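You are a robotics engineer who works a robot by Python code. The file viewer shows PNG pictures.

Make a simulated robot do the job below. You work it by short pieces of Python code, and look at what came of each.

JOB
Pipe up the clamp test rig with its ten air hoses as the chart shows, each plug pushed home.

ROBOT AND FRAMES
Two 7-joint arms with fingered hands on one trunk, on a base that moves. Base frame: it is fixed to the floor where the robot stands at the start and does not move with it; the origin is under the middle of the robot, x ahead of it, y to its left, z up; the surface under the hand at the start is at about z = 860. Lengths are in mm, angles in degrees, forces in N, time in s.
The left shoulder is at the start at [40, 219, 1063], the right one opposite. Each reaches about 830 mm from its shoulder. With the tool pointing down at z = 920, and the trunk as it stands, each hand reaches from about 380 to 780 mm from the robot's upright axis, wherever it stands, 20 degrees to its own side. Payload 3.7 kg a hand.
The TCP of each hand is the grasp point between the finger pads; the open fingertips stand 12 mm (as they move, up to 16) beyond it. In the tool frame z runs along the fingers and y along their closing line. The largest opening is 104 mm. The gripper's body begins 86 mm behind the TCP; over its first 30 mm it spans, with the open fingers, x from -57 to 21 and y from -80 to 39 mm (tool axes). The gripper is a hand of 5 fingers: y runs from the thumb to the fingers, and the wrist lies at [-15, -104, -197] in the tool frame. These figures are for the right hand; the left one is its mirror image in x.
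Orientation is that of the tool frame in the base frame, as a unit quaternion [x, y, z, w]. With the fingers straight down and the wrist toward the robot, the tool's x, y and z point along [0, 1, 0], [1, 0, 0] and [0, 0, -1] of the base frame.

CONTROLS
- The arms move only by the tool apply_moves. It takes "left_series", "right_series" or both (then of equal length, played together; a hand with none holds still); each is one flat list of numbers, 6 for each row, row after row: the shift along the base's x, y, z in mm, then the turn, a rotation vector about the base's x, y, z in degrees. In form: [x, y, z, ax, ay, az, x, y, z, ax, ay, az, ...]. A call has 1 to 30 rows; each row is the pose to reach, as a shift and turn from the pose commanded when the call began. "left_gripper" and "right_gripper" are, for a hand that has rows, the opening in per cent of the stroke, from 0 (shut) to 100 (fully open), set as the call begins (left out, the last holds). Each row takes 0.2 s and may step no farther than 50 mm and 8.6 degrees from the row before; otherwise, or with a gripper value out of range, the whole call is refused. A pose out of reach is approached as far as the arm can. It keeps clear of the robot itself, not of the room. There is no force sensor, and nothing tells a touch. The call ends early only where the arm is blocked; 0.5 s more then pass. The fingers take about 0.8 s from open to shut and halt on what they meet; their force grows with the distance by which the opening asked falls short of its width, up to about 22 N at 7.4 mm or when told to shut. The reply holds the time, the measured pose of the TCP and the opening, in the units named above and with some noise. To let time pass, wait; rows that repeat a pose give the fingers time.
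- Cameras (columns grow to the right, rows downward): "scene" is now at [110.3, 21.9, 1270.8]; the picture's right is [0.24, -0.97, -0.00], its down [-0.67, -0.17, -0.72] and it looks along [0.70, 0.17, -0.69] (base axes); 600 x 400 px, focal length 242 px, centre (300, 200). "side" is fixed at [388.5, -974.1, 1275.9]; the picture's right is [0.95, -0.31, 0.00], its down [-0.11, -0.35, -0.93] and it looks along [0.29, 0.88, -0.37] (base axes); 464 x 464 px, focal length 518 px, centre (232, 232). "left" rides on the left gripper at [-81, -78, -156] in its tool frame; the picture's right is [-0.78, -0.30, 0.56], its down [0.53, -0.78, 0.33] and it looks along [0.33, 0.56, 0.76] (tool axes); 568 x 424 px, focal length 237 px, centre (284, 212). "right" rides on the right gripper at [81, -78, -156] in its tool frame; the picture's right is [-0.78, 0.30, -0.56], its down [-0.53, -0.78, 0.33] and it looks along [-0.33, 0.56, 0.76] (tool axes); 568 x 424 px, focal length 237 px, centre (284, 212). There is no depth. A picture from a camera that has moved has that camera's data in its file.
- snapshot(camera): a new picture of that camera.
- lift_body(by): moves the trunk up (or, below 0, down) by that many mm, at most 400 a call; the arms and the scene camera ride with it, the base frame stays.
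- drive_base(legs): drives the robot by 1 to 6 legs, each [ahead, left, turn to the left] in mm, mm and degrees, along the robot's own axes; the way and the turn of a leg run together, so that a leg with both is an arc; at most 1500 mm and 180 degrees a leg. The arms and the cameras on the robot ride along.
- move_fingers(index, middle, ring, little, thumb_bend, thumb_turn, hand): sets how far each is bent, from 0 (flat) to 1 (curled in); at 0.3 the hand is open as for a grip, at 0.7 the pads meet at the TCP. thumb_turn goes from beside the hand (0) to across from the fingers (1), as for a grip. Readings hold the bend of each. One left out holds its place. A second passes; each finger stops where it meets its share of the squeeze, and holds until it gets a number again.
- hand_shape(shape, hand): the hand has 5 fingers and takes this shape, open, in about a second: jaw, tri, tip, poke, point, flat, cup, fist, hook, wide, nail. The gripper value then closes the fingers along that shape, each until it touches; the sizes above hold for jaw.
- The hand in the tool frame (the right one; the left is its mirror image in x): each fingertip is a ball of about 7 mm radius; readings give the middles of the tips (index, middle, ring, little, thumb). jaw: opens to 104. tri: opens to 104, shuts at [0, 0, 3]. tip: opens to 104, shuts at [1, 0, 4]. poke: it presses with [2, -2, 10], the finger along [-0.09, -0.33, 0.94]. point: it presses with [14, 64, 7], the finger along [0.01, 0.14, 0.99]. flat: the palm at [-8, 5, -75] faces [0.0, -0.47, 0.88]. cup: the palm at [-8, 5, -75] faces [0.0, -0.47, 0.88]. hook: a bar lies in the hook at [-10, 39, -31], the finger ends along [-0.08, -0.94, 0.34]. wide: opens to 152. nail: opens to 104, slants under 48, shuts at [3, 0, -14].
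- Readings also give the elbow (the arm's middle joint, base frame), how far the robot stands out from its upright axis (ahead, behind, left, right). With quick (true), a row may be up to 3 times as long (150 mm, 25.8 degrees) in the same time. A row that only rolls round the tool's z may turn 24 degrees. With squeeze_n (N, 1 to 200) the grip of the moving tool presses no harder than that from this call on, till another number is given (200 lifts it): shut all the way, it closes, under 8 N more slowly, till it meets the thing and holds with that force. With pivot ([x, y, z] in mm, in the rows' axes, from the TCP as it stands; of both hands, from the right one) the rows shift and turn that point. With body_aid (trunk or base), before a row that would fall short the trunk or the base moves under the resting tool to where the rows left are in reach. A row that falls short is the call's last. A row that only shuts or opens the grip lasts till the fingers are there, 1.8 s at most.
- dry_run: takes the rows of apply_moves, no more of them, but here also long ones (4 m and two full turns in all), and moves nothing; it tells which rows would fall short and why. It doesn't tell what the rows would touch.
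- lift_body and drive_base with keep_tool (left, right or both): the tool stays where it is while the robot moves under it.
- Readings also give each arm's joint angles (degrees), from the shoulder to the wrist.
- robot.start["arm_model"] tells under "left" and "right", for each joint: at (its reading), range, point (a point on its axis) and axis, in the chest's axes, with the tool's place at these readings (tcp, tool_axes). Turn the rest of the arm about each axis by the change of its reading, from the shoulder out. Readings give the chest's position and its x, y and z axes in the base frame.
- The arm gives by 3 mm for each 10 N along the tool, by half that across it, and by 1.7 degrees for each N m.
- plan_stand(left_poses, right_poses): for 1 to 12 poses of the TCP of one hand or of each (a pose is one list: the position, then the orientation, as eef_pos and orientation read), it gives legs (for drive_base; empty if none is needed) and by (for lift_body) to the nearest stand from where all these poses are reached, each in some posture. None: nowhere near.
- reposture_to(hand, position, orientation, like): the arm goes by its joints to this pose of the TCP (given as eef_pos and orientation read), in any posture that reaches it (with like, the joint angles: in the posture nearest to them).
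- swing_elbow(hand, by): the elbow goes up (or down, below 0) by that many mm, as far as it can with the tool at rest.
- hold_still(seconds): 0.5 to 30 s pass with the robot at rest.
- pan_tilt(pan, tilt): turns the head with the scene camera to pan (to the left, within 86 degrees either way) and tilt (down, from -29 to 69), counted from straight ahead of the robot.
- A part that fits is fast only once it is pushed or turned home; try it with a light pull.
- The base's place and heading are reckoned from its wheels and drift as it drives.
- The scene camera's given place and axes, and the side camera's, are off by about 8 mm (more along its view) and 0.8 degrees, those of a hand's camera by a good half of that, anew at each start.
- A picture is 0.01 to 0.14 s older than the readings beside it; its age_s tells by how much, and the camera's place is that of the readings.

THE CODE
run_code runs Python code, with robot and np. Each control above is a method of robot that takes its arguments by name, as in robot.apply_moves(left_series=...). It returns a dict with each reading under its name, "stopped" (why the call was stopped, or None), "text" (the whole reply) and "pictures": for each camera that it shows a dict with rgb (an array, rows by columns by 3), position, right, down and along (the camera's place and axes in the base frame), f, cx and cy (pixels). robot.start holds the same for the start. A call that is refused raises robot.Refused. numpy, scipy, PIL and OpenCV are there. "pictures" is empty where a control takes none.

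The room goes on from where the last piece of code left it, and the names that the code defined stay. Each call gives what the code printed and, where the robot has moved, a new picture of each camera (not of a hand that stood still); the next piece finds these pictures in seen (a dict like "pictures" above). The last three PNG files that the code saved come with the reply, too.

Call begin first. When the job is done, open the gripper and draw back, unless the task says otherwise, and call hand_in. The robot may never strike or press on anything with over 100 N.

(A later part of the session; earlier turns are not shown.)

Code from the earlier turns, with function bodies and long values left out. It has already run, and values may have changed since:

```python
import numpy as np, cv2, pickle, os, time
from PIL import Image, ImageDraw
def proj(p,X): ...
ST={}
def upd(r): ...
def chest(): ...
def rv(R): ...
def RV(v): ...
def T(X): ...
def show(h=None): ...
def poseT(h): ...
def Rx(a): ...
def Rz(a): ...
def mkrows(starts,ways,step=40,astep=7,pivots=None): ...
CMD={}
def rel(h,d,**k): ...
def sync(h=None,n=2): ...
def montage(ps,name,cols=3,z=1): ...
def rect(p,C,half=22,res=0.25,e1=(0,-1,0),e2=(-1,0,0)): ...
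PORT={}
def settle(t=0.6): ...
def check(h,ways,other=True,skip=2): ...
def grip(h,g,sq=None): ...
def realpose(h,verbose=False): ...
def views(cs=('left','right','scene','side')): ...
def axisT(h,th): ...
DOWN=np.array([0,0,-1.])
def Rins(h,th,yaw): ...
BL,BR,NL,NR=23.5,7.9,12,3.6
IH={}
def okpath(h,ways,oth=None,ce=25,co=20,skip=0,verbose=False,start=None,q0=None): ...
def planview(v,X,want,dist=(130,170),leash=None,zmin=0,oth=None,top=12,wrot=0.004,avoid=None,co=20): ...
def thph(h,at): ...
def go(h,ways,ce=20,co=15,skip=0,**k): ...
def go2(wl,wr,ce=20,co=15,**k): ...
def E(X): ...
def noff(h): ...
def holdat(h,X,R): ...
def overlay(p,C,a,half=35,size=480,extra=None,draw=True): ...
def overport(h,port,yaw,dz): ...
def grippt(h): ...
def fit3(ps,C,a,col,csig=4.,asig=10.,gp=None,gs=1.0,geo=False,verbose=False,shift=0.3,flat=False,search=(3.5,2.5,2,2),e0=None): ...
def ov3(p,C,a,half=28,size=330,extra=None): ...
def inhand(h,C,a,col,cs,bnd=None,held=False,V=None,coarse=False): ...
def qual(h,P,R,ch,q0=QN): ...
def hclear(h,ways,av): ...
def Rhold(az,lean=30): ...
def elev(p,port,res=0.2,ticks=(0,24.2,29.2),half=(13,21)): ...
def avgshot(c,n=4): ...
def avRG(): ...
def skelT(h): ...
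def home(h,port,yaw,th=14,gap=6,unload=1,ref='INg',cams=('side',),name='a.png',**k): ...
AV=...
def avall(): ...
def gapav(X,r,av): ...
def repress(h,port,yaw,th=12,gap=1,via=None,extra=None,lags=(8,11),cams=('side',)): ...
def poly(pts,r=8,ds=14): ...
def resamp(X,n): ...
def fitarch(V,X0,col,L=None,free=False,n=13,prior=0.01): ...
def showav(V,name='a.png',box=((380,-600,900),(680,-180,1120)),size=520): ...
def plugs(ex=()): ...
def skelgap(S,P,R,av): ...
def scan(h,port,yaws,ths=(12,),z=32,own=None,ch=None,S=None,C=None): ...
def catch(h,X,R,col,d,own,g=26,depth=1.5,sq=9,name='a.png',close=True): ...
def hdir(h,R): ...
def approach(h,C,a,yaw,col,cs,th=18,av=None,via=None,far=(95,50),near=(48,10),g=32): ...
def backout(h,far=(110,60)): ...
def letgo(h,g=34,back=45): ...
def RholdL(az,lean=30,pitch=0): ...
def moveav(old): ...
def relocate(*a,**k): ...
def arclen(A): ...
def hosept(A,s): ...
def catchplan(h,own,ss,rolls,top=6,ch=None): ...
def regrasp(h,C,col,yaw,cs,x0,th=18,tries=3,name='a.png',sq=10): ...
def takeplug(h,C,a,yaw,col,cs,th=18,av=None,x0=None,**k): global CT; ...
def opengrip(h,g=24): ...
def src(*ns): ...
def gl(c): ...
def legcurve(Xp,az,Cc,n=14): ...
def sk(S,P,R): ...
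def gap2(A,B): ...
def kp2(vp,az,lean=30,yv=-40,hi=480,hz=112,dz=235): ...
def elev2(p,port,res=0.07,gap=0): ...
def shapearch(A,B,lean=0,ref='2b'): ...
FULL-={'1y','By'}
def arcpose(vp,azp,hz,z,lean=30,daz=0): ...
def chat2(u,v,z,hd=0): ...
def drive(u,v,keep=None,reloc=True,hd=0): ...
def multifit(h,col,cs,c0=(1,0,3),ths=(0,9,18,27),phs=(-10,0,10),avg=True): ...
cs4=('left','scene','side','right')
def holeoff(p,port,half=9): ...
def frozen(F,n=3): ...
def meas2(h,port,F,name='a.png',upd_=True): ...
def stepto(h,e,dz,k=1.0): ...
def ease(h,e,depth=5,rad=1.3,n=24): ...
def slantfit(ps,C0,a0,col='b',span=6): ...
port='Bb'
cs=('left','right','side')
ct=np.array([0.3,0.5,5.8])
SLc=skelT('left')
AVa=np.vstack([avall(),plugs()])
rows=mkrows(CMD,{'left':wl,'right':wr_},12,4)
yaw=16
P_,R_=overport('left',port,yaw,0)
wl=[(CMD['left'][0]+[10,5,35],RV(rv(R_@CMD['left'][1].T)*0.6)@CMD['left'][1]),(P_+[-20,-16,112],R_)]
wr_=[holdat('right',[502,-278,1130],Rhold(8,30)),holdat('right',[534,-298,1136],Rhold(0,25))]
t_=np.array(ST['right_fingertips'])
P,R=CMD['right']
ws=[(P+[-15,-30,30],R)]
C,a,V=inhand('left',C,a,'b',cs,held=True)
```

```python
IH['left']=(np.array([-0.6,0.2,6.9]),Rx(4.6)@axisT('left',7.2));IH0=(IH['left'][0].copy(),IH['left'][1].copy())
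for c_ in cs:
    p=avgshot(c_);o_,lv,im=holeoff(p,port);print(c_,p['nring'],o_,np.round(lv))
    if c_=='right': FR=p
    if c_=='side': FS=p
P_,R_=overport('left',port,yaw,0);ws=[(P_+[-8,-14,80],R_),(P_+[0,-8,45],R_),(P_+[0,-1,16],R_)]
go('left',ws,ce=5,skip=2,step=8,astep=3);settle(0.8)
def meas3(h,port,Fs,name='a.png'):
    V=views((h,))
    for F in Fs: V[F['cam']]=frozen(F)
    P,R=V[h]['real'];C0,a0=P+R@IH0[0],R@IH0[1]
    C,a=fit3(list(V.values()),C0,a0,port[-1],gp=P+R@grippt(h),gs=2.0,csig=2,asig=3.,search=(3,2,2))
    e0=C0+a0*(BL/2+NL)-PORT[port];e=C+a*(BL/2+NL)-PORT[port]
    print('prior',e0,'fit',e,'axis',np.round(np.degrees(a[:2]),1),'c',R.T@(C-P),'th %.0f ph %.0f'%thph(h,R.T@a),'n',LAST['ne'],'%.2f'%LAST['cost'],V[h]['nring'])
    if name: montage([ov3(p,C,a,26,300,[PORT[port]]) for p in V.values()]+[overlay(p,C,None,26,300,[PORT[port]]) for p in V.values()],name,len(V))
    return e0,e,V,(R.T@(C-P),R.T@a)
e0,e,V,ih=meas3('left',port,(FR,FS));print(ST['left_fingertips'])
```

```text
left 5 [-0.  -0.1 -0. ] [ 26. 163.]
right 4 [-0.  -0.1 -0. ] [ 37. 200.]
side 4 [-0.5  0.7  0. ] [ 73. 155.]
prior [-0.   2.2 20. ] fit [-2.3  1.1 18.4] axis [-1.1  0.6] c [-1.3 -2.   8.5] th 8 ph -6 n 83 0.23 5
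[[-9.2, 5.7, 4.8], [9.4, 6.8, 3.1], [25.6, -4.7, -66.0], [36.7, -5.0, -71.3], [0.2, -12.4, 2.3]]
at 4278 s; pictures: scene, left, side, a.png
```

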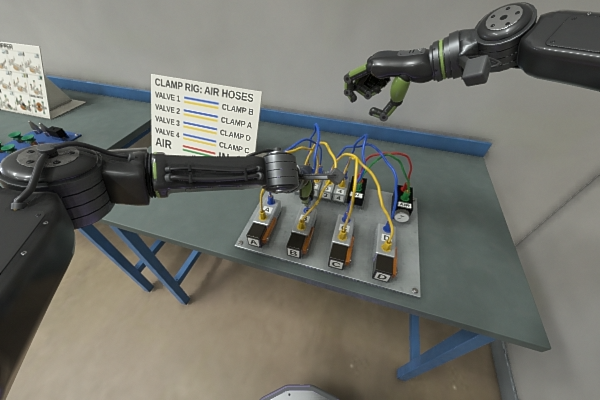

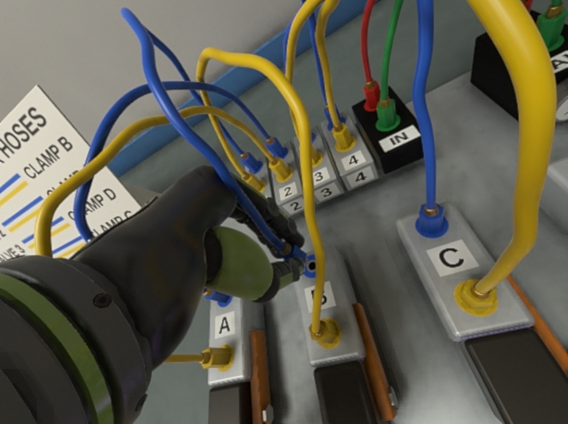

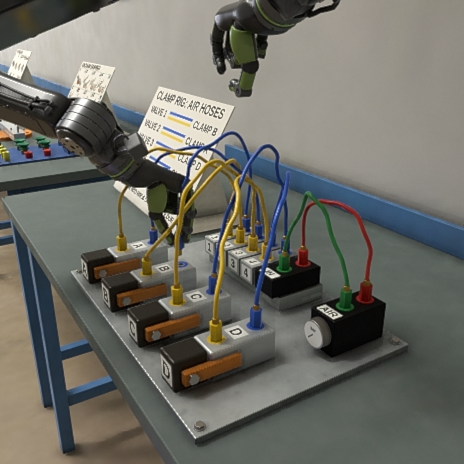

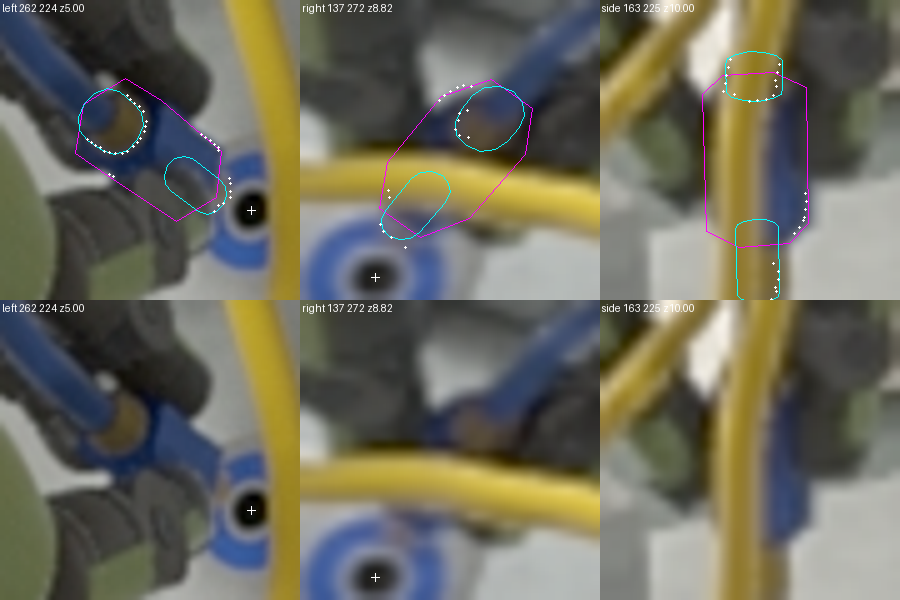

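```python
P,R=CMD['right'];ws=[(P+[0,-75,-25],R)];print(hclear('right',ws,avall()));go('right',ws,step=20);settle(1)
FR=avgshot('right');o_,lv,im=holeoff(FR,port);print(FR['nring'],o_,lv)
e0,e,V,ih=meas3('left',port,(FR,))
```

```text
72.4
5 [-0. -0.  0.] (np.float32(30.119112), np.float32(132.2219))
prior [-0.9 -0.4 18.1] fit [-1.   0.2 17.8] axis [0.3 0.7] c [-0.3  0.1  7.1] th 8 ph -4 n 55 0.34 5
at 4280 s; pictures: scene, right, side, a.png
```

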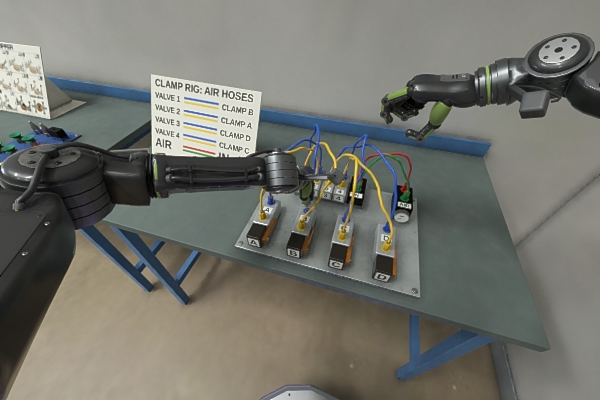

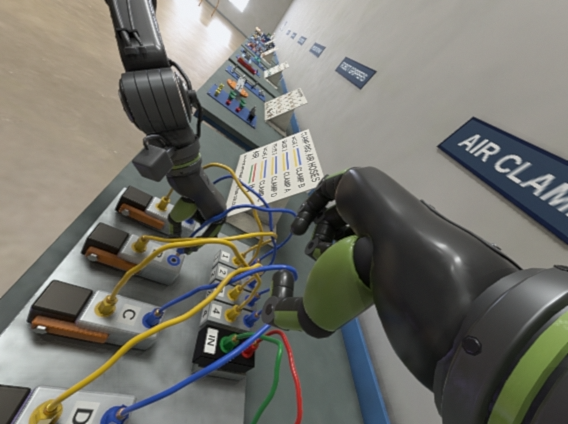

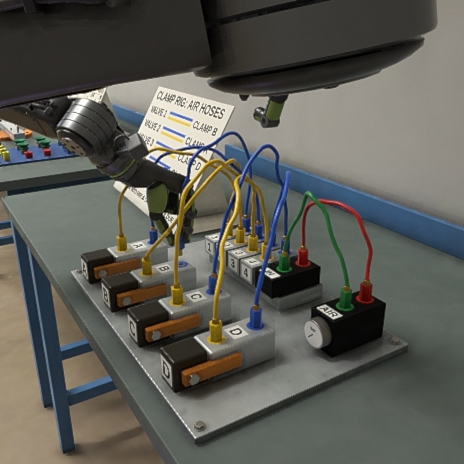

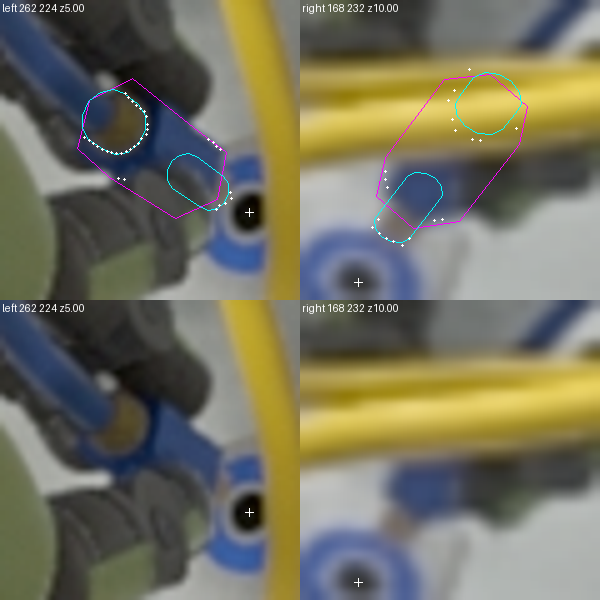

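```python
stepto('left',(e0+e)/2,8)
e0,e,V,ih=meas3('left',port,(FR,),name='b.png')
stepto('left',(e0+e)/2,3.2,0.7)
e0,e,V,ih=meas3('left',port,(FR,))
```

```text
prior [0.3 0.4 8.8] fit [0.6 0.1 7.3] axis [1.8 0.2] c [-0.8 -0.4  8.3] th 7 ph -3 n 40 0.32 6
prior [ 1.7 -0.2  2.6] fit [ 0.9 -1.4  1. ] axis [ 0.4 -3.4] c [-0.  -0.8  8.3] th 4 ph -5 n 42 0.25 6
at 4283 s; pictures: scene, left, side, b.png, a.png
```

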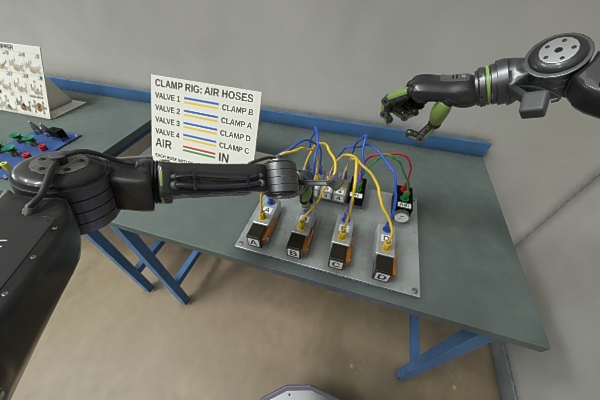

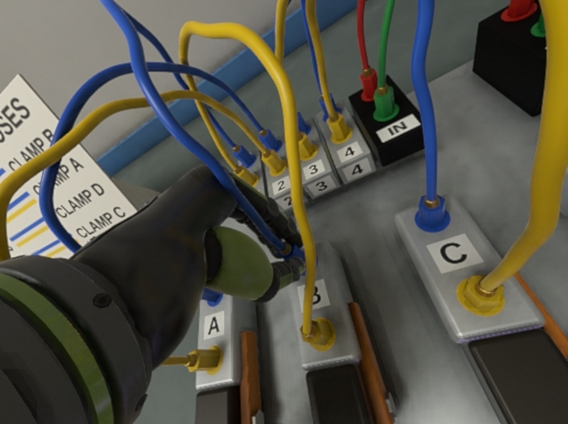

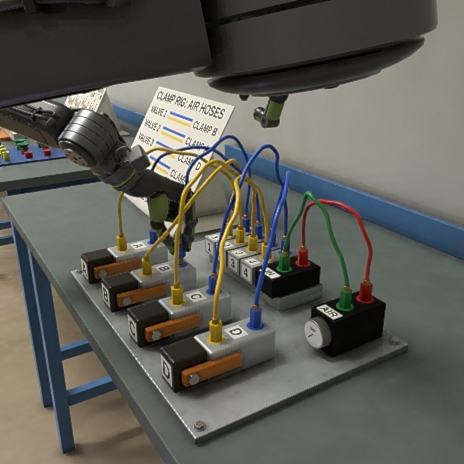

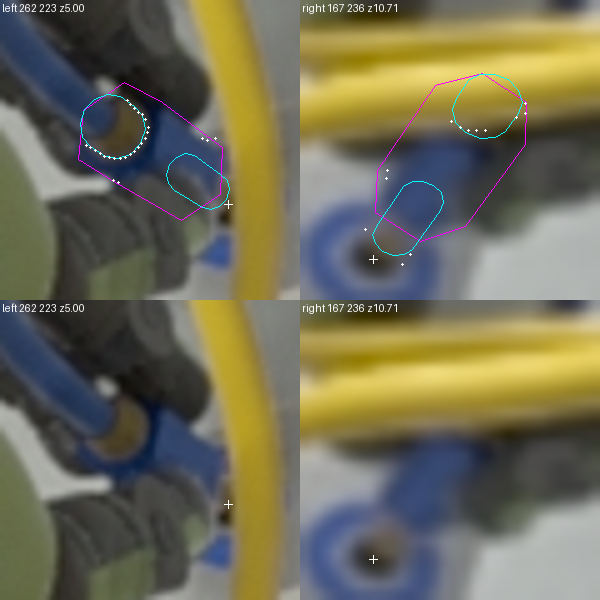

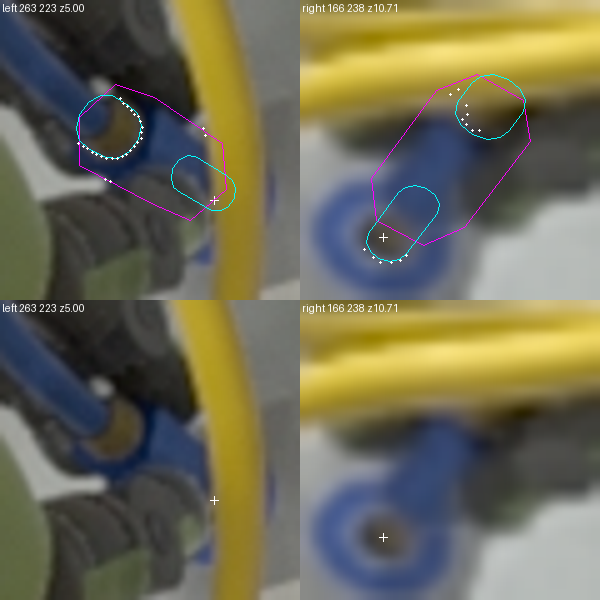

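```python
Pa=realpose('left')[0];e_=np.array([0.8,-0.5,2.3])
ease('left',e_,6.5,rad=1.4);Pb=realpose('left')[0];print('tip by hand',e_+Pb-Pa,'lag',poseT('left')[0]-CMD['left'][0])
e0,e,V,ih=meas3('left',port,(FR,));print(ST['left_fingertips'])
montage([elev(avgshot('side'),k_,0.15) for k_ in('Bb','Cb')],'b.png',2)
```

```text
tip by hand [-0.   1.2 -4.9] lag [-0.   0.6  2.9]
prior [ 1.   1.5 -4.7] fit [ 0.3  1.6 -5.2] axis [1.3 1. ] c [-0.6 -1.   7.4] th 8 ph -3 n 40 0.23 5
[[-9.2, 5.7, 4.8], [9.0, 6.9, 4.6], [25.6, -4.7, -66.0], [36.7, -5.0, -71.3], [0.6, -12.0, 2.0]]
at 4289 s; pictures: scene, left, side, a.png, b.png
```

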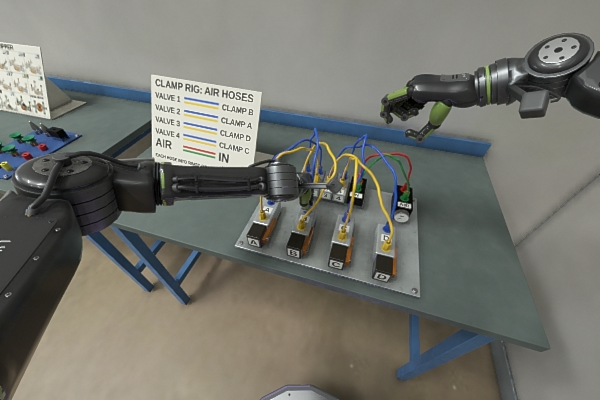

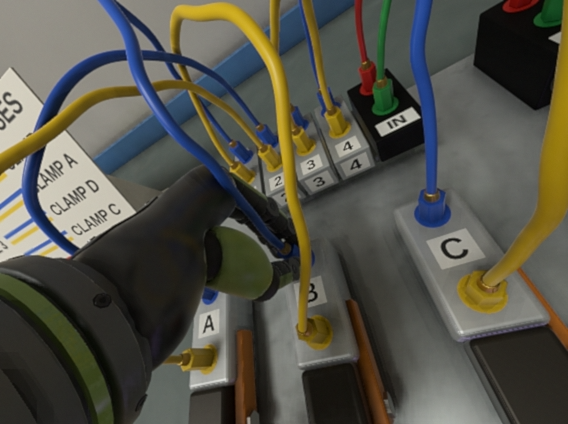

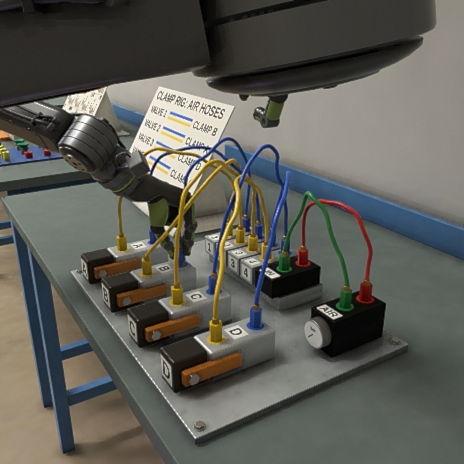

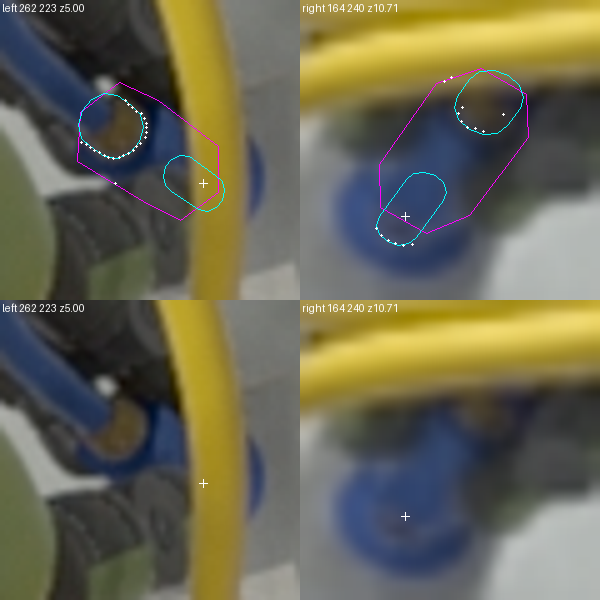

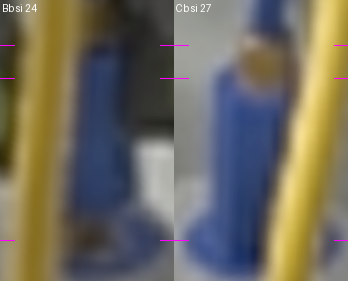

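```python
ease('left',np.array([0.2,1.2,1.5]),0.2,rad=1.8,n=16);Pb=realpose('left')[0];print('tip by hand',e_+Pb-Pa,'lag',poseT('left')[0]-CMD['left'][0])
yaw=14
home('left',port,yaw,th=12,gap=6,unload=2,cams=('side',),ref='Cb',lags=(7,9,11),zstop=29)
```

```text
tip by hand [-1.2 -1.5 -5.5] lag [-0.3  0.2  2.8]
c[0.1 0.3] z37.8 | p lag7 z36.7 r8.7 c[1.4 1.6] | w lag5 z33.8 r9.0 c[1.3 1.7] | p lag8 z32.1 r8.8 c[0.3 0.4] | w lag7 z30.7 r9.0 c[-2.2 -2.6] | p lag10 z29.6 r8.7 c[-1.3 -1.8] | w lag11 z28.9 r8.1 c[ 0.  -0.6]
at 4332 s; pictures: scene, left, side, a.png
```

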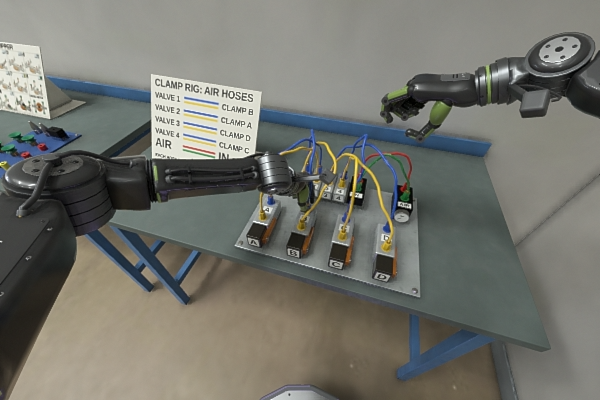

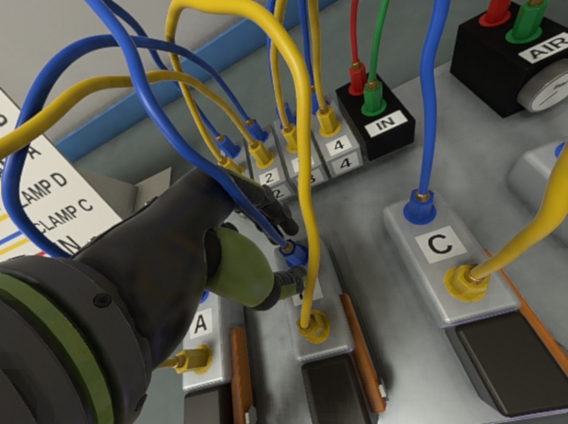

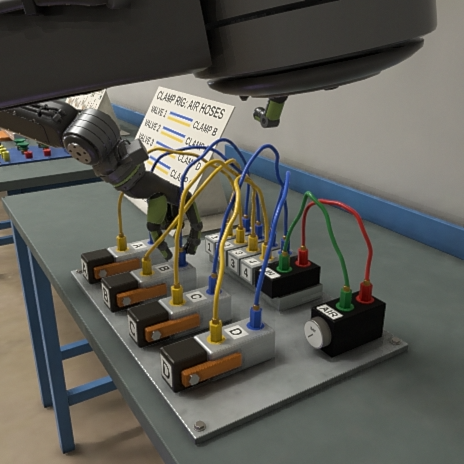

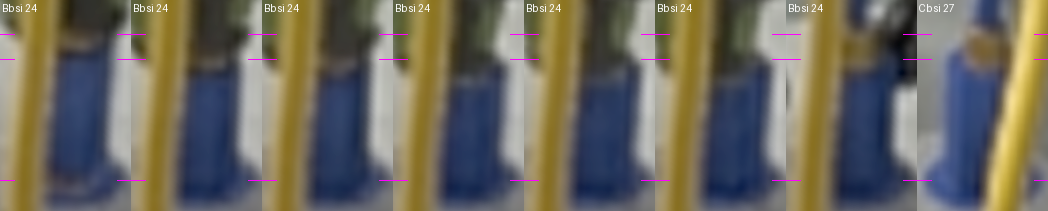

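```python
FULL.add('Bb');B_=PORT['Bb'];ownB=poly([B_+[0,0,29],B_+[2,0,80],B_+[12,2,120],B_+[35,12,160],B_+[75,30,190]],r=3,ds=5)
P,R=CMD['left'];dd=hdir('left',R);S_=skelT('left');AVa=np.vstack([avall(),plugs()])
ws=[(P+dd*12+[0,0,4],Rins('left',9,16)),(P+dd*25+[0,0,8],Rins('left',6,20)),(P+dd*25+[-30,-3,20],Rins('left',6,24)),(P+dd*25+[-65,-15,60],Rins('left',6,24)),(P+dd*25+[-95,-20,180],Rins('left',10,20))]
for P_,R_ in mkrows({'left':CMD['left']},{'left':ws},15,5)['left']:
    X_=sk(S_,P_,R_);g={k_:gap2(X_,A_) for k_,A_ in list(AV.items())+[('pl',plugs(['Bb']))]};k_=min(g,key=g.get);print(np.round(P_-P),k_,round(g[k_]),'own',round(gap2(X_,ownB)))
check('left',ws);
```

```text
[-3. 12.  4.] 1y 10 own 6
[-6. 24.  8.] 2y 3 own 14
[-16.  23.  12.] 2y 0 own 10
[-26.  22.  16.] 2y 0 own 11
[-36.  21.  20.] 2y -5 own 16
[-45.  18.  30.] 2y -4 own 18
[-53.  15.  40.] 2y 2 own 23
[-62.  12.  50.] 2y 9 own 30
[-71.   9.  60.] 2y 17 own 39
[-74.   9.  73.] 2y 21 own 45
[-78.   8.  87.] 2y 25 own 51
[-81.   8. 100.] 2y 31 own 58
[-84.   7. 113.] 2y 37 own 65
[-88.   6. 127.] 2y 46 own 73
[-91.   6. 140.] 2y 52 own 83
[-94.   5. 153.] 2y 58 own 92
[-98.   5. 167.] 2y 65 own 102
[-101.    4.  180.] 2y 73 own 111
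left ikerr 0.0 env (40.1, 'clamps', 2) other (115.6, (17, 0)) q [103.9  32.  -93.3 112.3  67.5 -72.6  84.1] elb [  68.1  -16.6 1301.9]
at 4332 s; pictures: none, as the robot has not moved
```

```python
ws=[(P+[-3,12,4],Rins('left',9,16)),(P+[-6,22,8],Rins('left',5,20)),(P+[-30,15,22],Rins('left',4,24)),(P+[-68,4,60],Rins('left',5,24)),(P+[-100,4,180],Rins('left',10,20))]
o=[]
for P_,R_ in mkrows({'left':CMD['left']},{'left':ws},15,5)['left']:
    X_=sk(S_,P_,R_);o.append((round(gap2(X_,AVa[np.linalg.norm(AVa[:,:3]-B_-[0,0,15],axis=1)>18])),round(gap2(X_,ownB))))
print(o)
go('left',ws,ce=5,skip=2,step=8,astep=3);settle(1)
V=views(cs4)
init=np.array([PORT['1b']+[0,0,29],PORT['1b']+[0,0,100],PORT['1b']+[-25,-5,170],(PORT['1b']+B_)/2+[0,0,195],B_+[20,8,150],B_+[0,0,90],B_+[0,0,29]])
AV['1b']=fitarch(V,poly(init)[:,:3].tolist()+[B_+[0,0,29]],'b',L=400,caps=(15,8,4))
showav(V,box=((380,-420,900),(680,-100,1130)));print(np.round(AV['1b'][::3,:3]))
```

```text
[(11, 6), (9, 8), (6, 12), (6, 6), (5, 7), (2, 10), (6, 16), (14, 25), (21, 35), (24, 42), (27, 48), (31, 55), (38, 62), (45, 72), (52, 81), (58, 91), (65, 101), (72, 111)]
b len 407 apex [ 554.9 -231.3 1099.5] cost 694
[[ 622. -194.  946.]
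 [ 615. -212.  983.]
 [ 616. -212. 1024.]
 [ 605. -212. 1060.]
 [ 581. -219. 1089.]
 [ 550. -235. 1099.]
 [ 519. -252. 1084.]
 [ 489. -257. 1062.]
 [ 476. -262. 1024.]
 [ 473. -262.  973.]]
at 4340 s; pictures: scene, left, side, a.png
```

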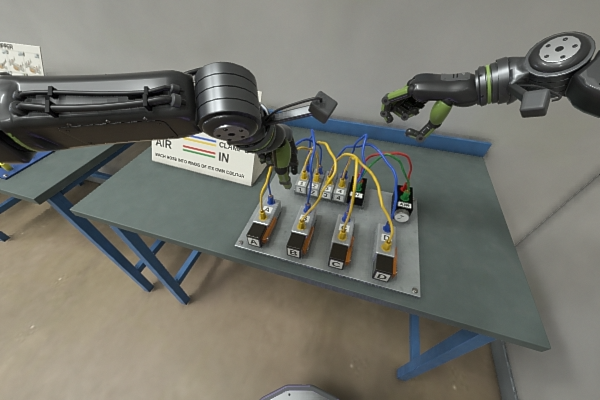

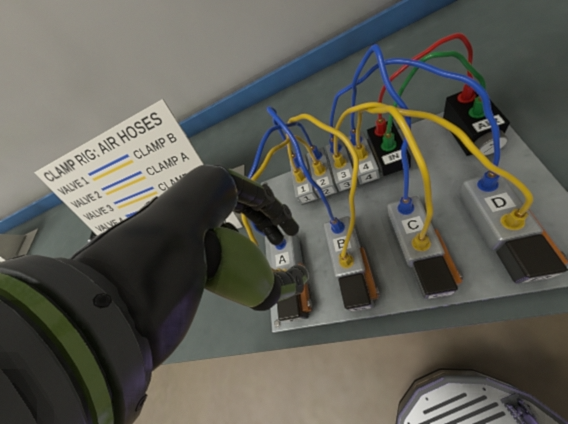

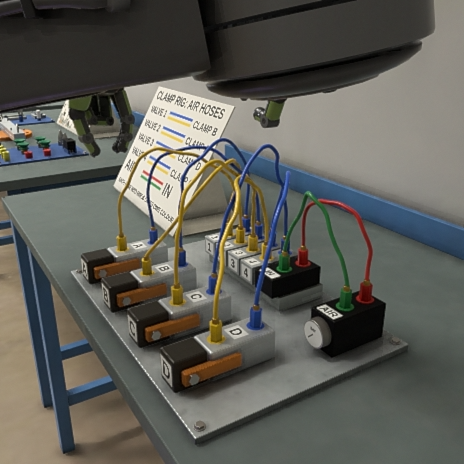

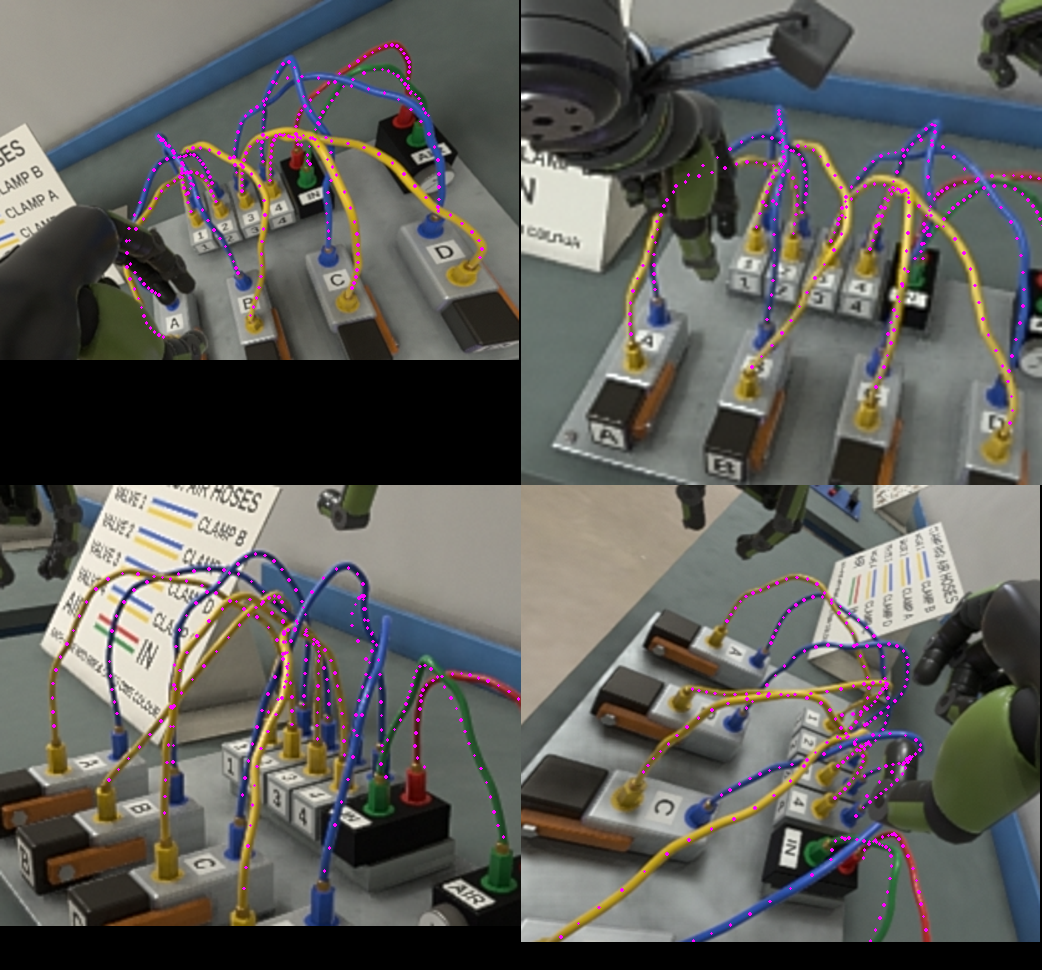

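```python
from scipy.ndimage import map_coordinates
COLV={'b':(-1,-0.3,1.3),'y':(0.7,0.6,-1.3),'r':(1.3,-0.8,-0.5),'g':(-0.8,1.2,-0.4)}
def gauge(p,port,res=0.1,rng=5):
    X=PORT[port];dd=X-p['position'];dd[2]=0;dd/=np.linalg.norm(dd);e1=np.cross(dd,[0,0,1.]);hw,hh=17,30
    im=rect(p,X+[0,0,12],(hw,hh),res,e1,(0,0,-1))[0];f_=cv2.GaussianBlur(im.astype(np.float32),(0,0),0.25/res)
    ch=(f_@np.array(COLV[port[-1]],np.float32))/(f_.sum(2)+30)
    def px(Y):
        r_=Y-p['position'];t=((X-p['position'])@dd)/(r_@dd);Z=p['position']+r_*t[:,None]-X
        return np.c_[(hw+Z@e1)/res,(12+hh-Z[:,2])/res]
    def arc(r,z,a0,a1,n=40):
        an=np.radians(np.linspace(a0,a1,n))[:,None];return px(X+r*(np.cos(an)*e1-np.sin(an)*dd)+[0,0,z])
    A=arc(11.8,0,-10,190);Tn=np.gradient(A,axis=0);N=np.c_[Tn[:,1],-Tn[:,0]];N/=np.linalg.norm(N,axis=1)[:,None];N*=np.sign(((A-A.mean(0))*N).sum(1))[:,None]
    smp=lambda I,Q:map_coordinates(I,[Q[:,1],Q[:,0]],order=1,mode='nearest')
    best=(-9,0,0)
    for sx in np.arange(-rng,rng+.1,0.2):
        for sy in np.arange(-rng,rng+.1,0.2):
            o=np.array([sx,sy])/res;s=np.clip(smp(ch,A+o-N*0.6/res)-smp(ch,A+o+N*0.6/res),-0.05,0.15).mean()
            if s>best[0]: best=(s,sx,sy)
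    o=np.array(best[1:])/res;I=Image.fromarray(im).point(lambda v:int(255*(v/255)**0.75));dr=ImageDraw.Draw(I)
    for Q in(arc(11.8,0,-30,210,50),arc(4.6,24.2,0,180,14)):
        for q in Q+o: dr.rectangle([q[0]-.5,q[1]-.5,q[0]+.5,q[1]+.5],fill=(255,0,255) if port[-1] in'yg' else (0,255,255) if port[-1]=='r' else (255,255,0))
    x0=int(hw/res+o[0]-13/res);y0=int((12+hh-34)/res+o[1]);I=I.crop((x0,y0,x0+int(26/res),y0+int(43/res)));dr=ImageDraw.Draw(I)
    dr.text((2,2),'%s el %.0f d %.0f'%(port,np.degrees(np.arcsin((p['position'][2]-X[2]-15)/np.linalg.norm(p['position']-X))),np.linalg.norm(p['position']-X)),fill=(255,255,255));return I
def inview(p,k,m=12): 
    uv=proj(p,np.array([PORT[k],PORT[k]+[0,0,30]]));return (PORT[k]-p['position'])@p['along']>30 and (uv>m).all() and (uv[:,0]<2*p['cx']-m).all() and (uv[:,1]<2*p['cy']-m).all()
av_=avall()+[0,0,0,8]
for want in((-0.72,0.63,0.28),(-0.9,0.33,0.28)):
    w=planview('left',PORT['Bb']+[0,0,10],want,dist=(170,200,230),avoid=av_)
    if w is not None: print(hclear('left',[w],av_),hclear('left',[(w[0]+[-70,5,60],w[1]),w],av_))
```

```text
view left (15, -15, -30, (0.75, -0.4), 200) off 18 P [ 491.6 -110.2  947. ] {'env': np.float64(32.0), 'oth': np.float64(182.0), 'mg': np.float64(49.0), 'el': array([  39.,    0., 1163.])}
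-15.1 -3.6
view left (0, -15, -45, (0.75, -0.4), 200) off 3 P [ 455.1 -108.8  942.5] {'env': np.float64(26.0), 'oth': np.float64(190.0), 'mg': np.float64(50.0), 'el': array([   2.,    8., 1129.])}
-15.3 2.5
at 4340 s; pictures: none, as the robot has not moved
```

```python
ws=[(w[0]+[-110,-20,170],w[1]),(w[0]+[-60,25,70],w[1]),w];print(hclear('left',ws,av_));assert hclear('left',ws,av_)>0
go('left',ws,ce=10,step=25);settle(0.8);p=avgshot('left',6);print(p['nring'],p['position'])
ks=[k_ for k_ in('Bb','By','Ay','Ab','Cb','Cy','Db','Dy') if inview(p,k_)];montage([gauge(p,k_) for k_ in ks],'a.png',4)
```

```text
2.5
0 [ 283.2 -202.6  975.6]
at 4345 s; pictures: scene, left, side, a.png
```

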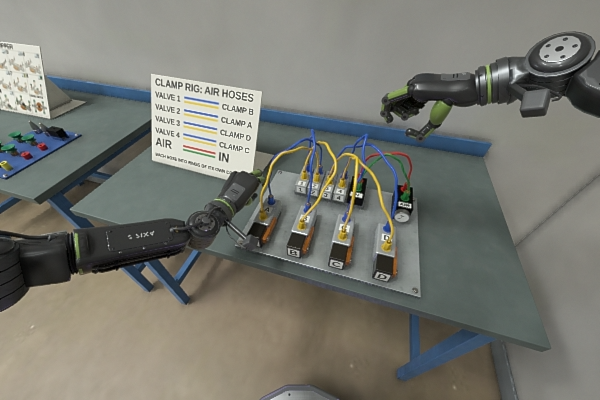

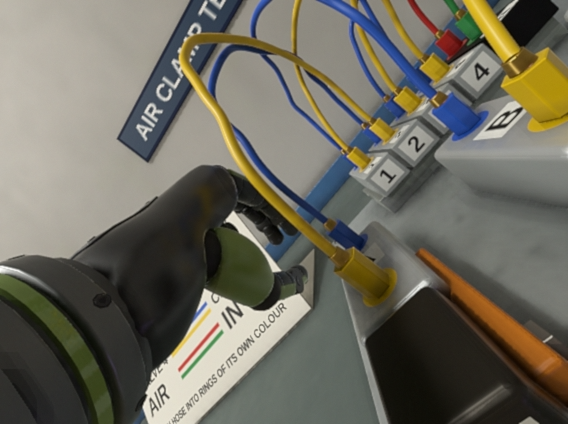

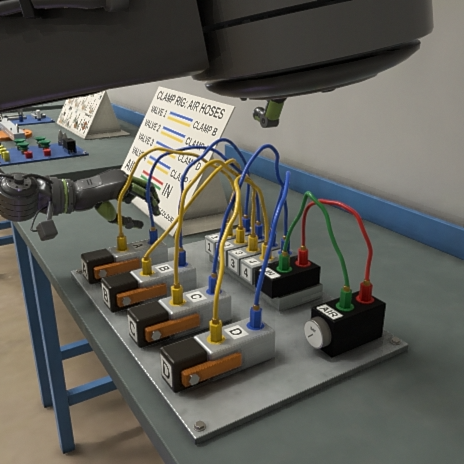

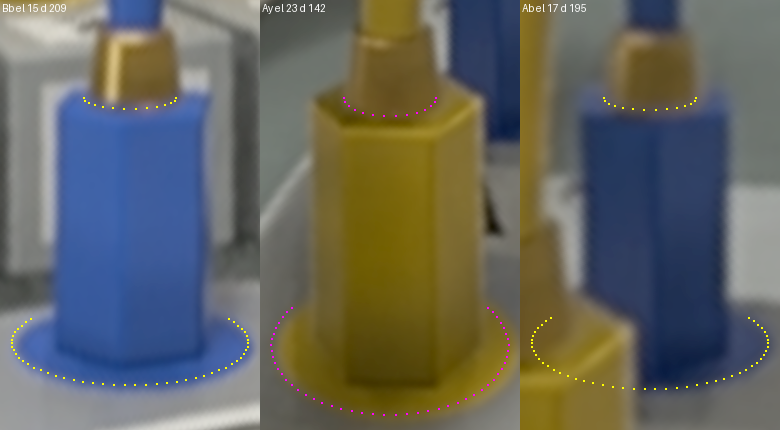

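```python
P,R=CMD['left'];ws=[(P+[-60,25,70],R),(P+[-150,0,130],R),(P+[-190,-130,110],R)];print(hclear('left',ws,av_));go('left',ws,ce=10,step=25)
def inspect_(h,X,want,ks,dist=(170,200,240),name='a.png',back=(-80,0,50)):
    w=planview(h,X,want,dist=dist,avoid=av_)
    if w is None: return None
    for ws in([w],[(w[0]+back,w[1]),w],[(w[0]+np.array(back)*1.8,w[1]),w]):
        c_=hclear(h,ws,av_)
        if c_>0 and okpath(h,ws,ce=10) is not None: break
    else: print('no clear path');return None
    go(h,ws,ce=10,step=25);settle(0.8);p=avgshot(h,6)
    kk=[k_ for k_ in ks if inview(p,k_)];print(kk)
    if kk: montage([gauge(p,k_) for k_ in kk],name,4)
    return p
p=inspect_('left',(PORT['Cy']+PORT['Cb'])/2+[0,0,10],(-0.85,0.45,0.28),('By','Cy','Cb','Dy','Db','Bb'),dist=(220,260))
```

```text
13.1
left ikerr 25.6 env (51.4, 'clamps', 1) other (285.0, (3, 0)) q [  67.2   52.9 -105.9  143.   -33.6  -70.4   82.4] elb [ -47.    31.3 1149.6]
Traceback (most recent call last):
  File "code427", line 1, in <module>
    P,R=CMD['left'];ws=[(P+[-60,25,70],R),(P+[-150,0,130],R),(P+[-190,-130,110],R)];print(hclear('left',ws,av_));go('left',ws,ce=10,step=25)
                                                                                                                 ~~^^^^^^^^^^^^^^^^^^^^^^^^^
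RuntimeError: path not clear
at 4345 s; pictures: none, as the robot has not moved
```

```python
P,R=CMD['left'];ws=[(P+[-60,25,70],R),(P+[-110,-20,170],R),(P+[-100,-130,180],Rz(15)@R)];print(hclear('left',ws,av_));go('left',ws,ce=10,step=25)
def inspect_(h,X,want,ks,dist=(170,200,240),name='a.png',back=(-80,0,50)):
    w=planview(h,X,want,dist=dist,avoid=av_)
    if w is None: return None
    for ws in([w],[(w[0]+back,w[1]),w],[(w[0]+np.array(back)*1.8,w[1]),w]):
        c_=hclear(h,ws,av_)
        if c_>0 and okpath(h,ws,ce=10) is not None: break
    else: print('no clear path');return None
    go(h,ws,ce=10,step=25);settle(0.8);p=avgshot(h,6)
    kk=[k_ for k_ in ks if inview(p,k_)];print(kk)
    if kk: montage([gauge(p,k_) for k_ in kk],name,4)
    return p
p=inspect_('left',(PORT['Cy']+PORT['Cb'])/2+[0,0,10],(-0.85,0.45,0.28),('By','Cy','Cb','Dy','Db','Bb'),dist=(220,260))
```

```text
13.1
view left (15, -15, -60, (0.75, 0.1), 220) off 9 P [ 450.2 -268.9  999.8] {'env': np.float64(72.0), 'oth': np.float64(171.0), 'mg': np.float64(41.0), 'el': array([  47.,  -14., 1135.])}
['By', 'Cy', 'Cb', 'Db', 'Bb']
at 4352 s; pictures: scene, left, side, a.png
```

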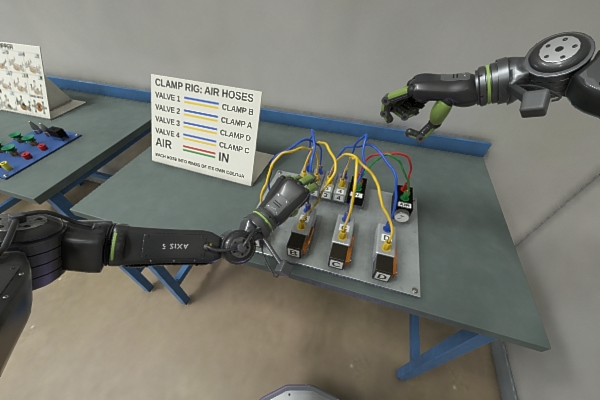

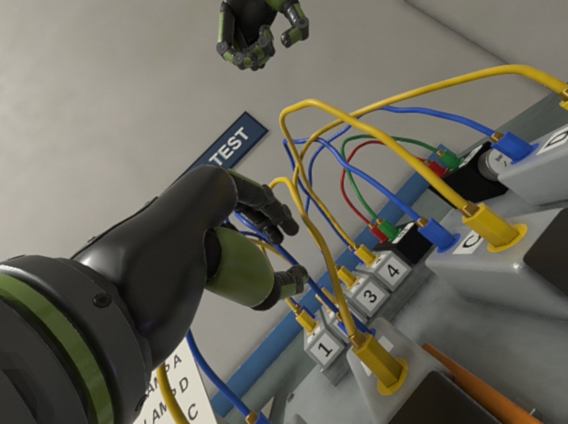

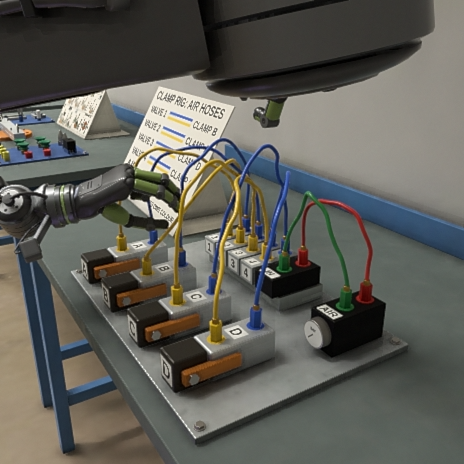

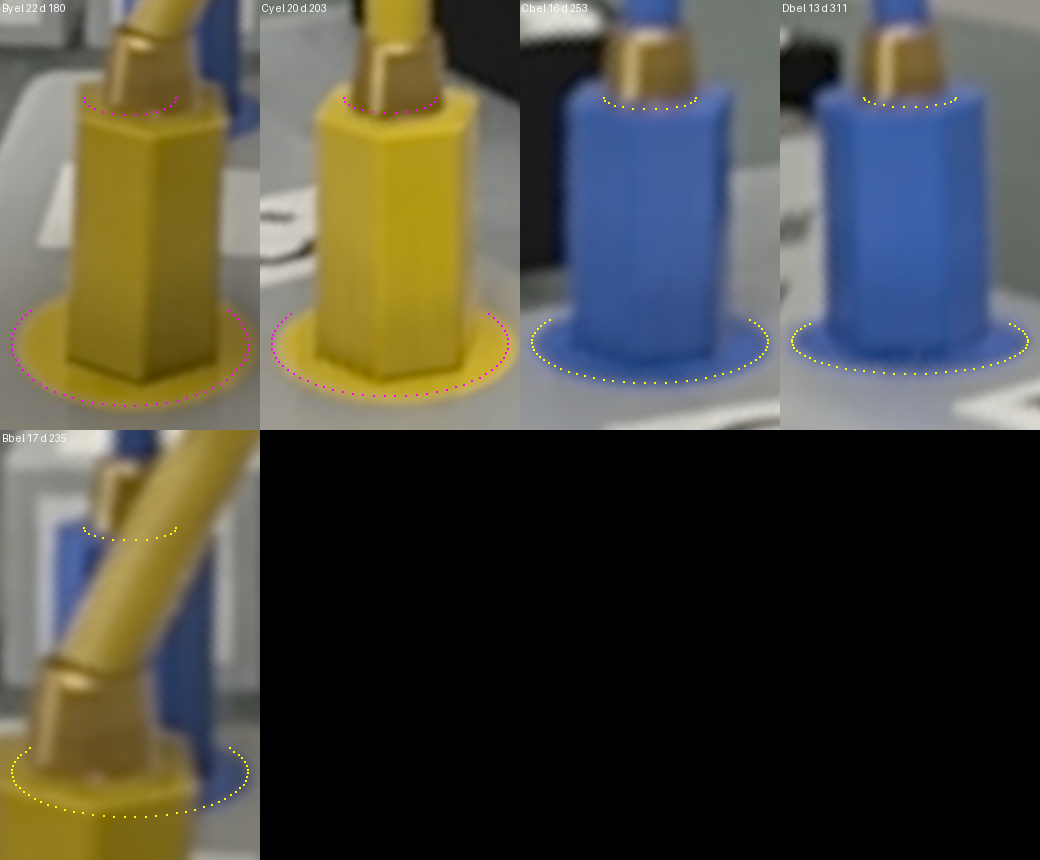

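```python
P,R=CMD['left'];ws=[(P+[-80,0,50],R),(P+[-100,30,190],Rins('left',18,20))];print(hclear('left',ws,av_));go('left',ws,ce=10,step=20);settle(0.5)
p=avgshot('side',10);montage([gauge(p,k_) for k_ in('Dy','Db','AIRg','AIRr','INg','INr','4y','3y')],'a.png',4)
```

```text
18.6
at 4357 s; pictures: scene, left, side, a.png
```

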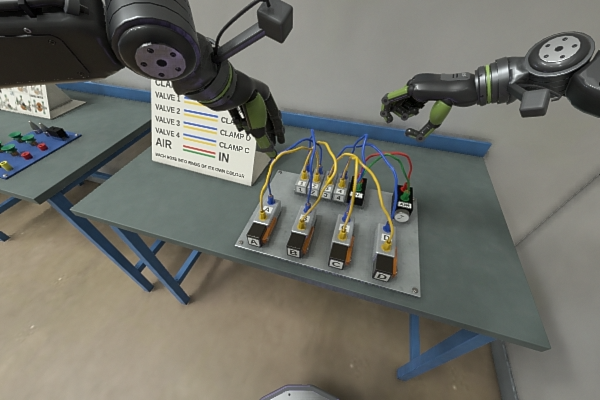

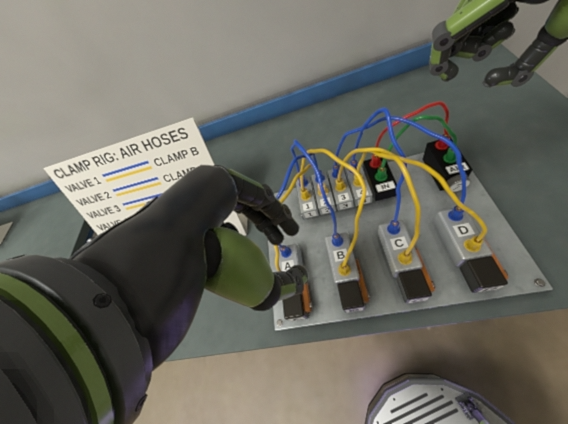

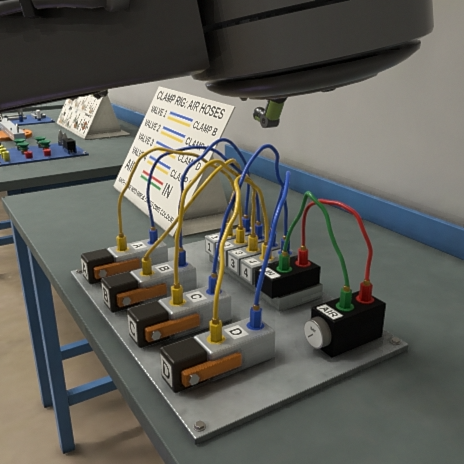

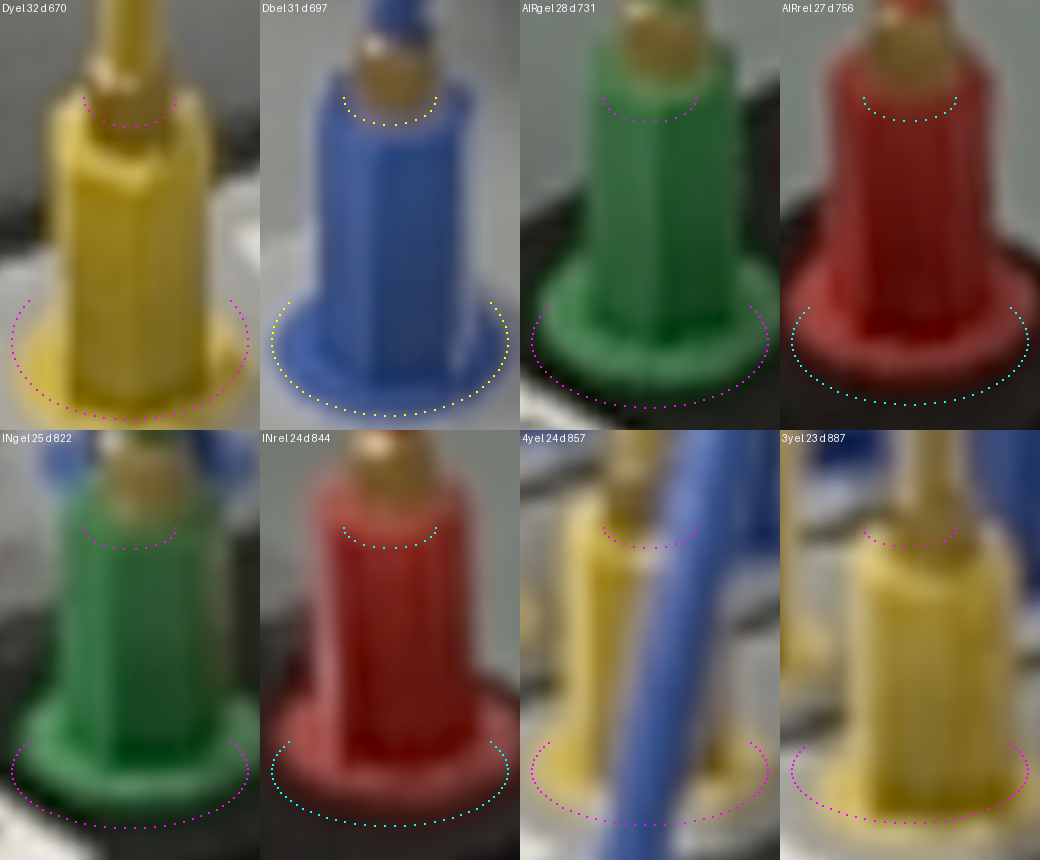

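```python
def gauge(p,port,res=0.1,rng=5):
    X=PORT[port];dd=X-p['position'];dd[2]=0;dd/=np.linalg.norm(dd);e1=np.cross(dd,[0,0,1.]);hw,hh=19,30
    im=rect(p,X+[0,0,12],(hw,hh),res,e1,(0,0,-1))[0];f_=cv2.GaussianBlur(im.astype(np.float32),(0,0),0.2/res)
    ch=f_@np.array(COLV[port[-1]],np.float32)
    def px(Y):
        r_=Y-p['position'];t=((X-p['position'])@dd)/(r_@dd);Z=p['position']+r_*t[:,None]-X
        return np.c_[(hw+Z@e1)/res,(12+hh-Z[:,2])/res]
    def arc(r,z,a0,a1,n=40):
        an=np.radians(np.linspace(a0,a1,n))[:,None];return px(X+r*(np.cos(an)*e1-np.sin(an)*dd)+[0,0,z])
    A=arc(11.8,0,-10,190);Tn=np.gradient(A,axis=0);N=np.c_[Tn[:,1],-Tn[:,0]];N/=np.linalg.norm(N,axis=1)[:,None];N*=np.sign(((A-A.mean(0))*N).sum(1))[:,None]
    smp=lambda I,Q:map_coordinates(I,[Q[:,1],Q[:,0]],order=1,mode='nearest')
    best=(-9,0,0)
    for sx in np.arange(-rng,rng+.1,0.2):
        for sy in np.arange(-rng,rng+.1,0.1):
            o=np.array([sx,sy])/res;s=(smp(ch,A+o-N*0.5/res)-smp(ch,A+o+N*0.5/res)).mean()
            if s>best[0]: best=(s,sx,sy)
    o=np.array(best[1:])/res;I=Image.fromarray(im).point(lambda v:int(255*(v/255)**0.75));dr=ImageDraw.Draw(I)
    for Q in(arc(11.8,0,-30,210,50),arc(4.6,24.2,0,180,14)):
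        for q in Q+o: dr.rectangle([q[0]-.5,q[1]-.5,q[0]+.5,q[1]+.5],fill=(255,0,255) if port[-1] in'yg' else (0,255,255) if port[-1]=='r' else (255,255,0))
    x0=int(hw/res+o[0]-13/res);y0=int((12+hh-34)/res+o[1]);I=I.crop((x0,y0,x0+int(26/res),y0+int(43/res)));dr=ImageDraw.Draw(I)
    dr.text((2,2),'%s el %.0f d %.0f'%(port,np.degrees(np.arcsin((p['position'][2]-X[2]-15)/np.linalg.norm(p['position']-X))),np.linalg.norm(p['position']-X)),fill=(255,255,255));return I
go('left',[(E([380,-150,1300]),Rins('left',18,-5))])
P,R=CMD['right'];go('right',[(E([470,-600,1280]),Rins('right',18,25))],grip=20)
drive(60,-470);show('right');show('left');av_=avall()+[0,0,0,8]
p=inspect_('right',(PORT['AIRg']+PORT['AIRr'])/2+[0,0,10],(-0.15,-0.95,0.27),('AIRg','AIRr','INg','INr','Db','Dy'),dist=(140,170,200),back=(-20,-70,70))
```

```text
rig at [-10.45, 89.18, 0.0, 7.15] marks 4 rms 0.08 base [  51.4 -464.6    0. ]
right T [ 588.7 -663.9 1279. ] z [-0.04, 0.31, -0.95] y [0.99, 0.13, 0.0] open 20.6 q [145.6, 62.2, -119.0, 98.2, 109.0, -67.8, 40.3] elb [ 273.6 -919.9 1367.2]
left T [ 587.1 -208.8 1300.5] z [-0.12, -0.28, -0.95] y [0.92, -0.38, -0.01] open 26.5 q [118.6, 42.2, -89.3, 71.8, 117.4, -76.7, 10.7] elb [ 269.4   -2.2 1356.2]
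view right (60, 0, -45, (0.75, -0.4), 140) off 3 P [ 775.1 -526.3  901.9] {'env': np.float64(32.0), 'oth': np.float64(392.0), 'mg': np.float64(16.0), 'el': array([ 411., -714., 1081.])}
['AIRg', 'AIRr', 'INr']
at 4371 s; pictures: scene, right, left, side, a.png
```

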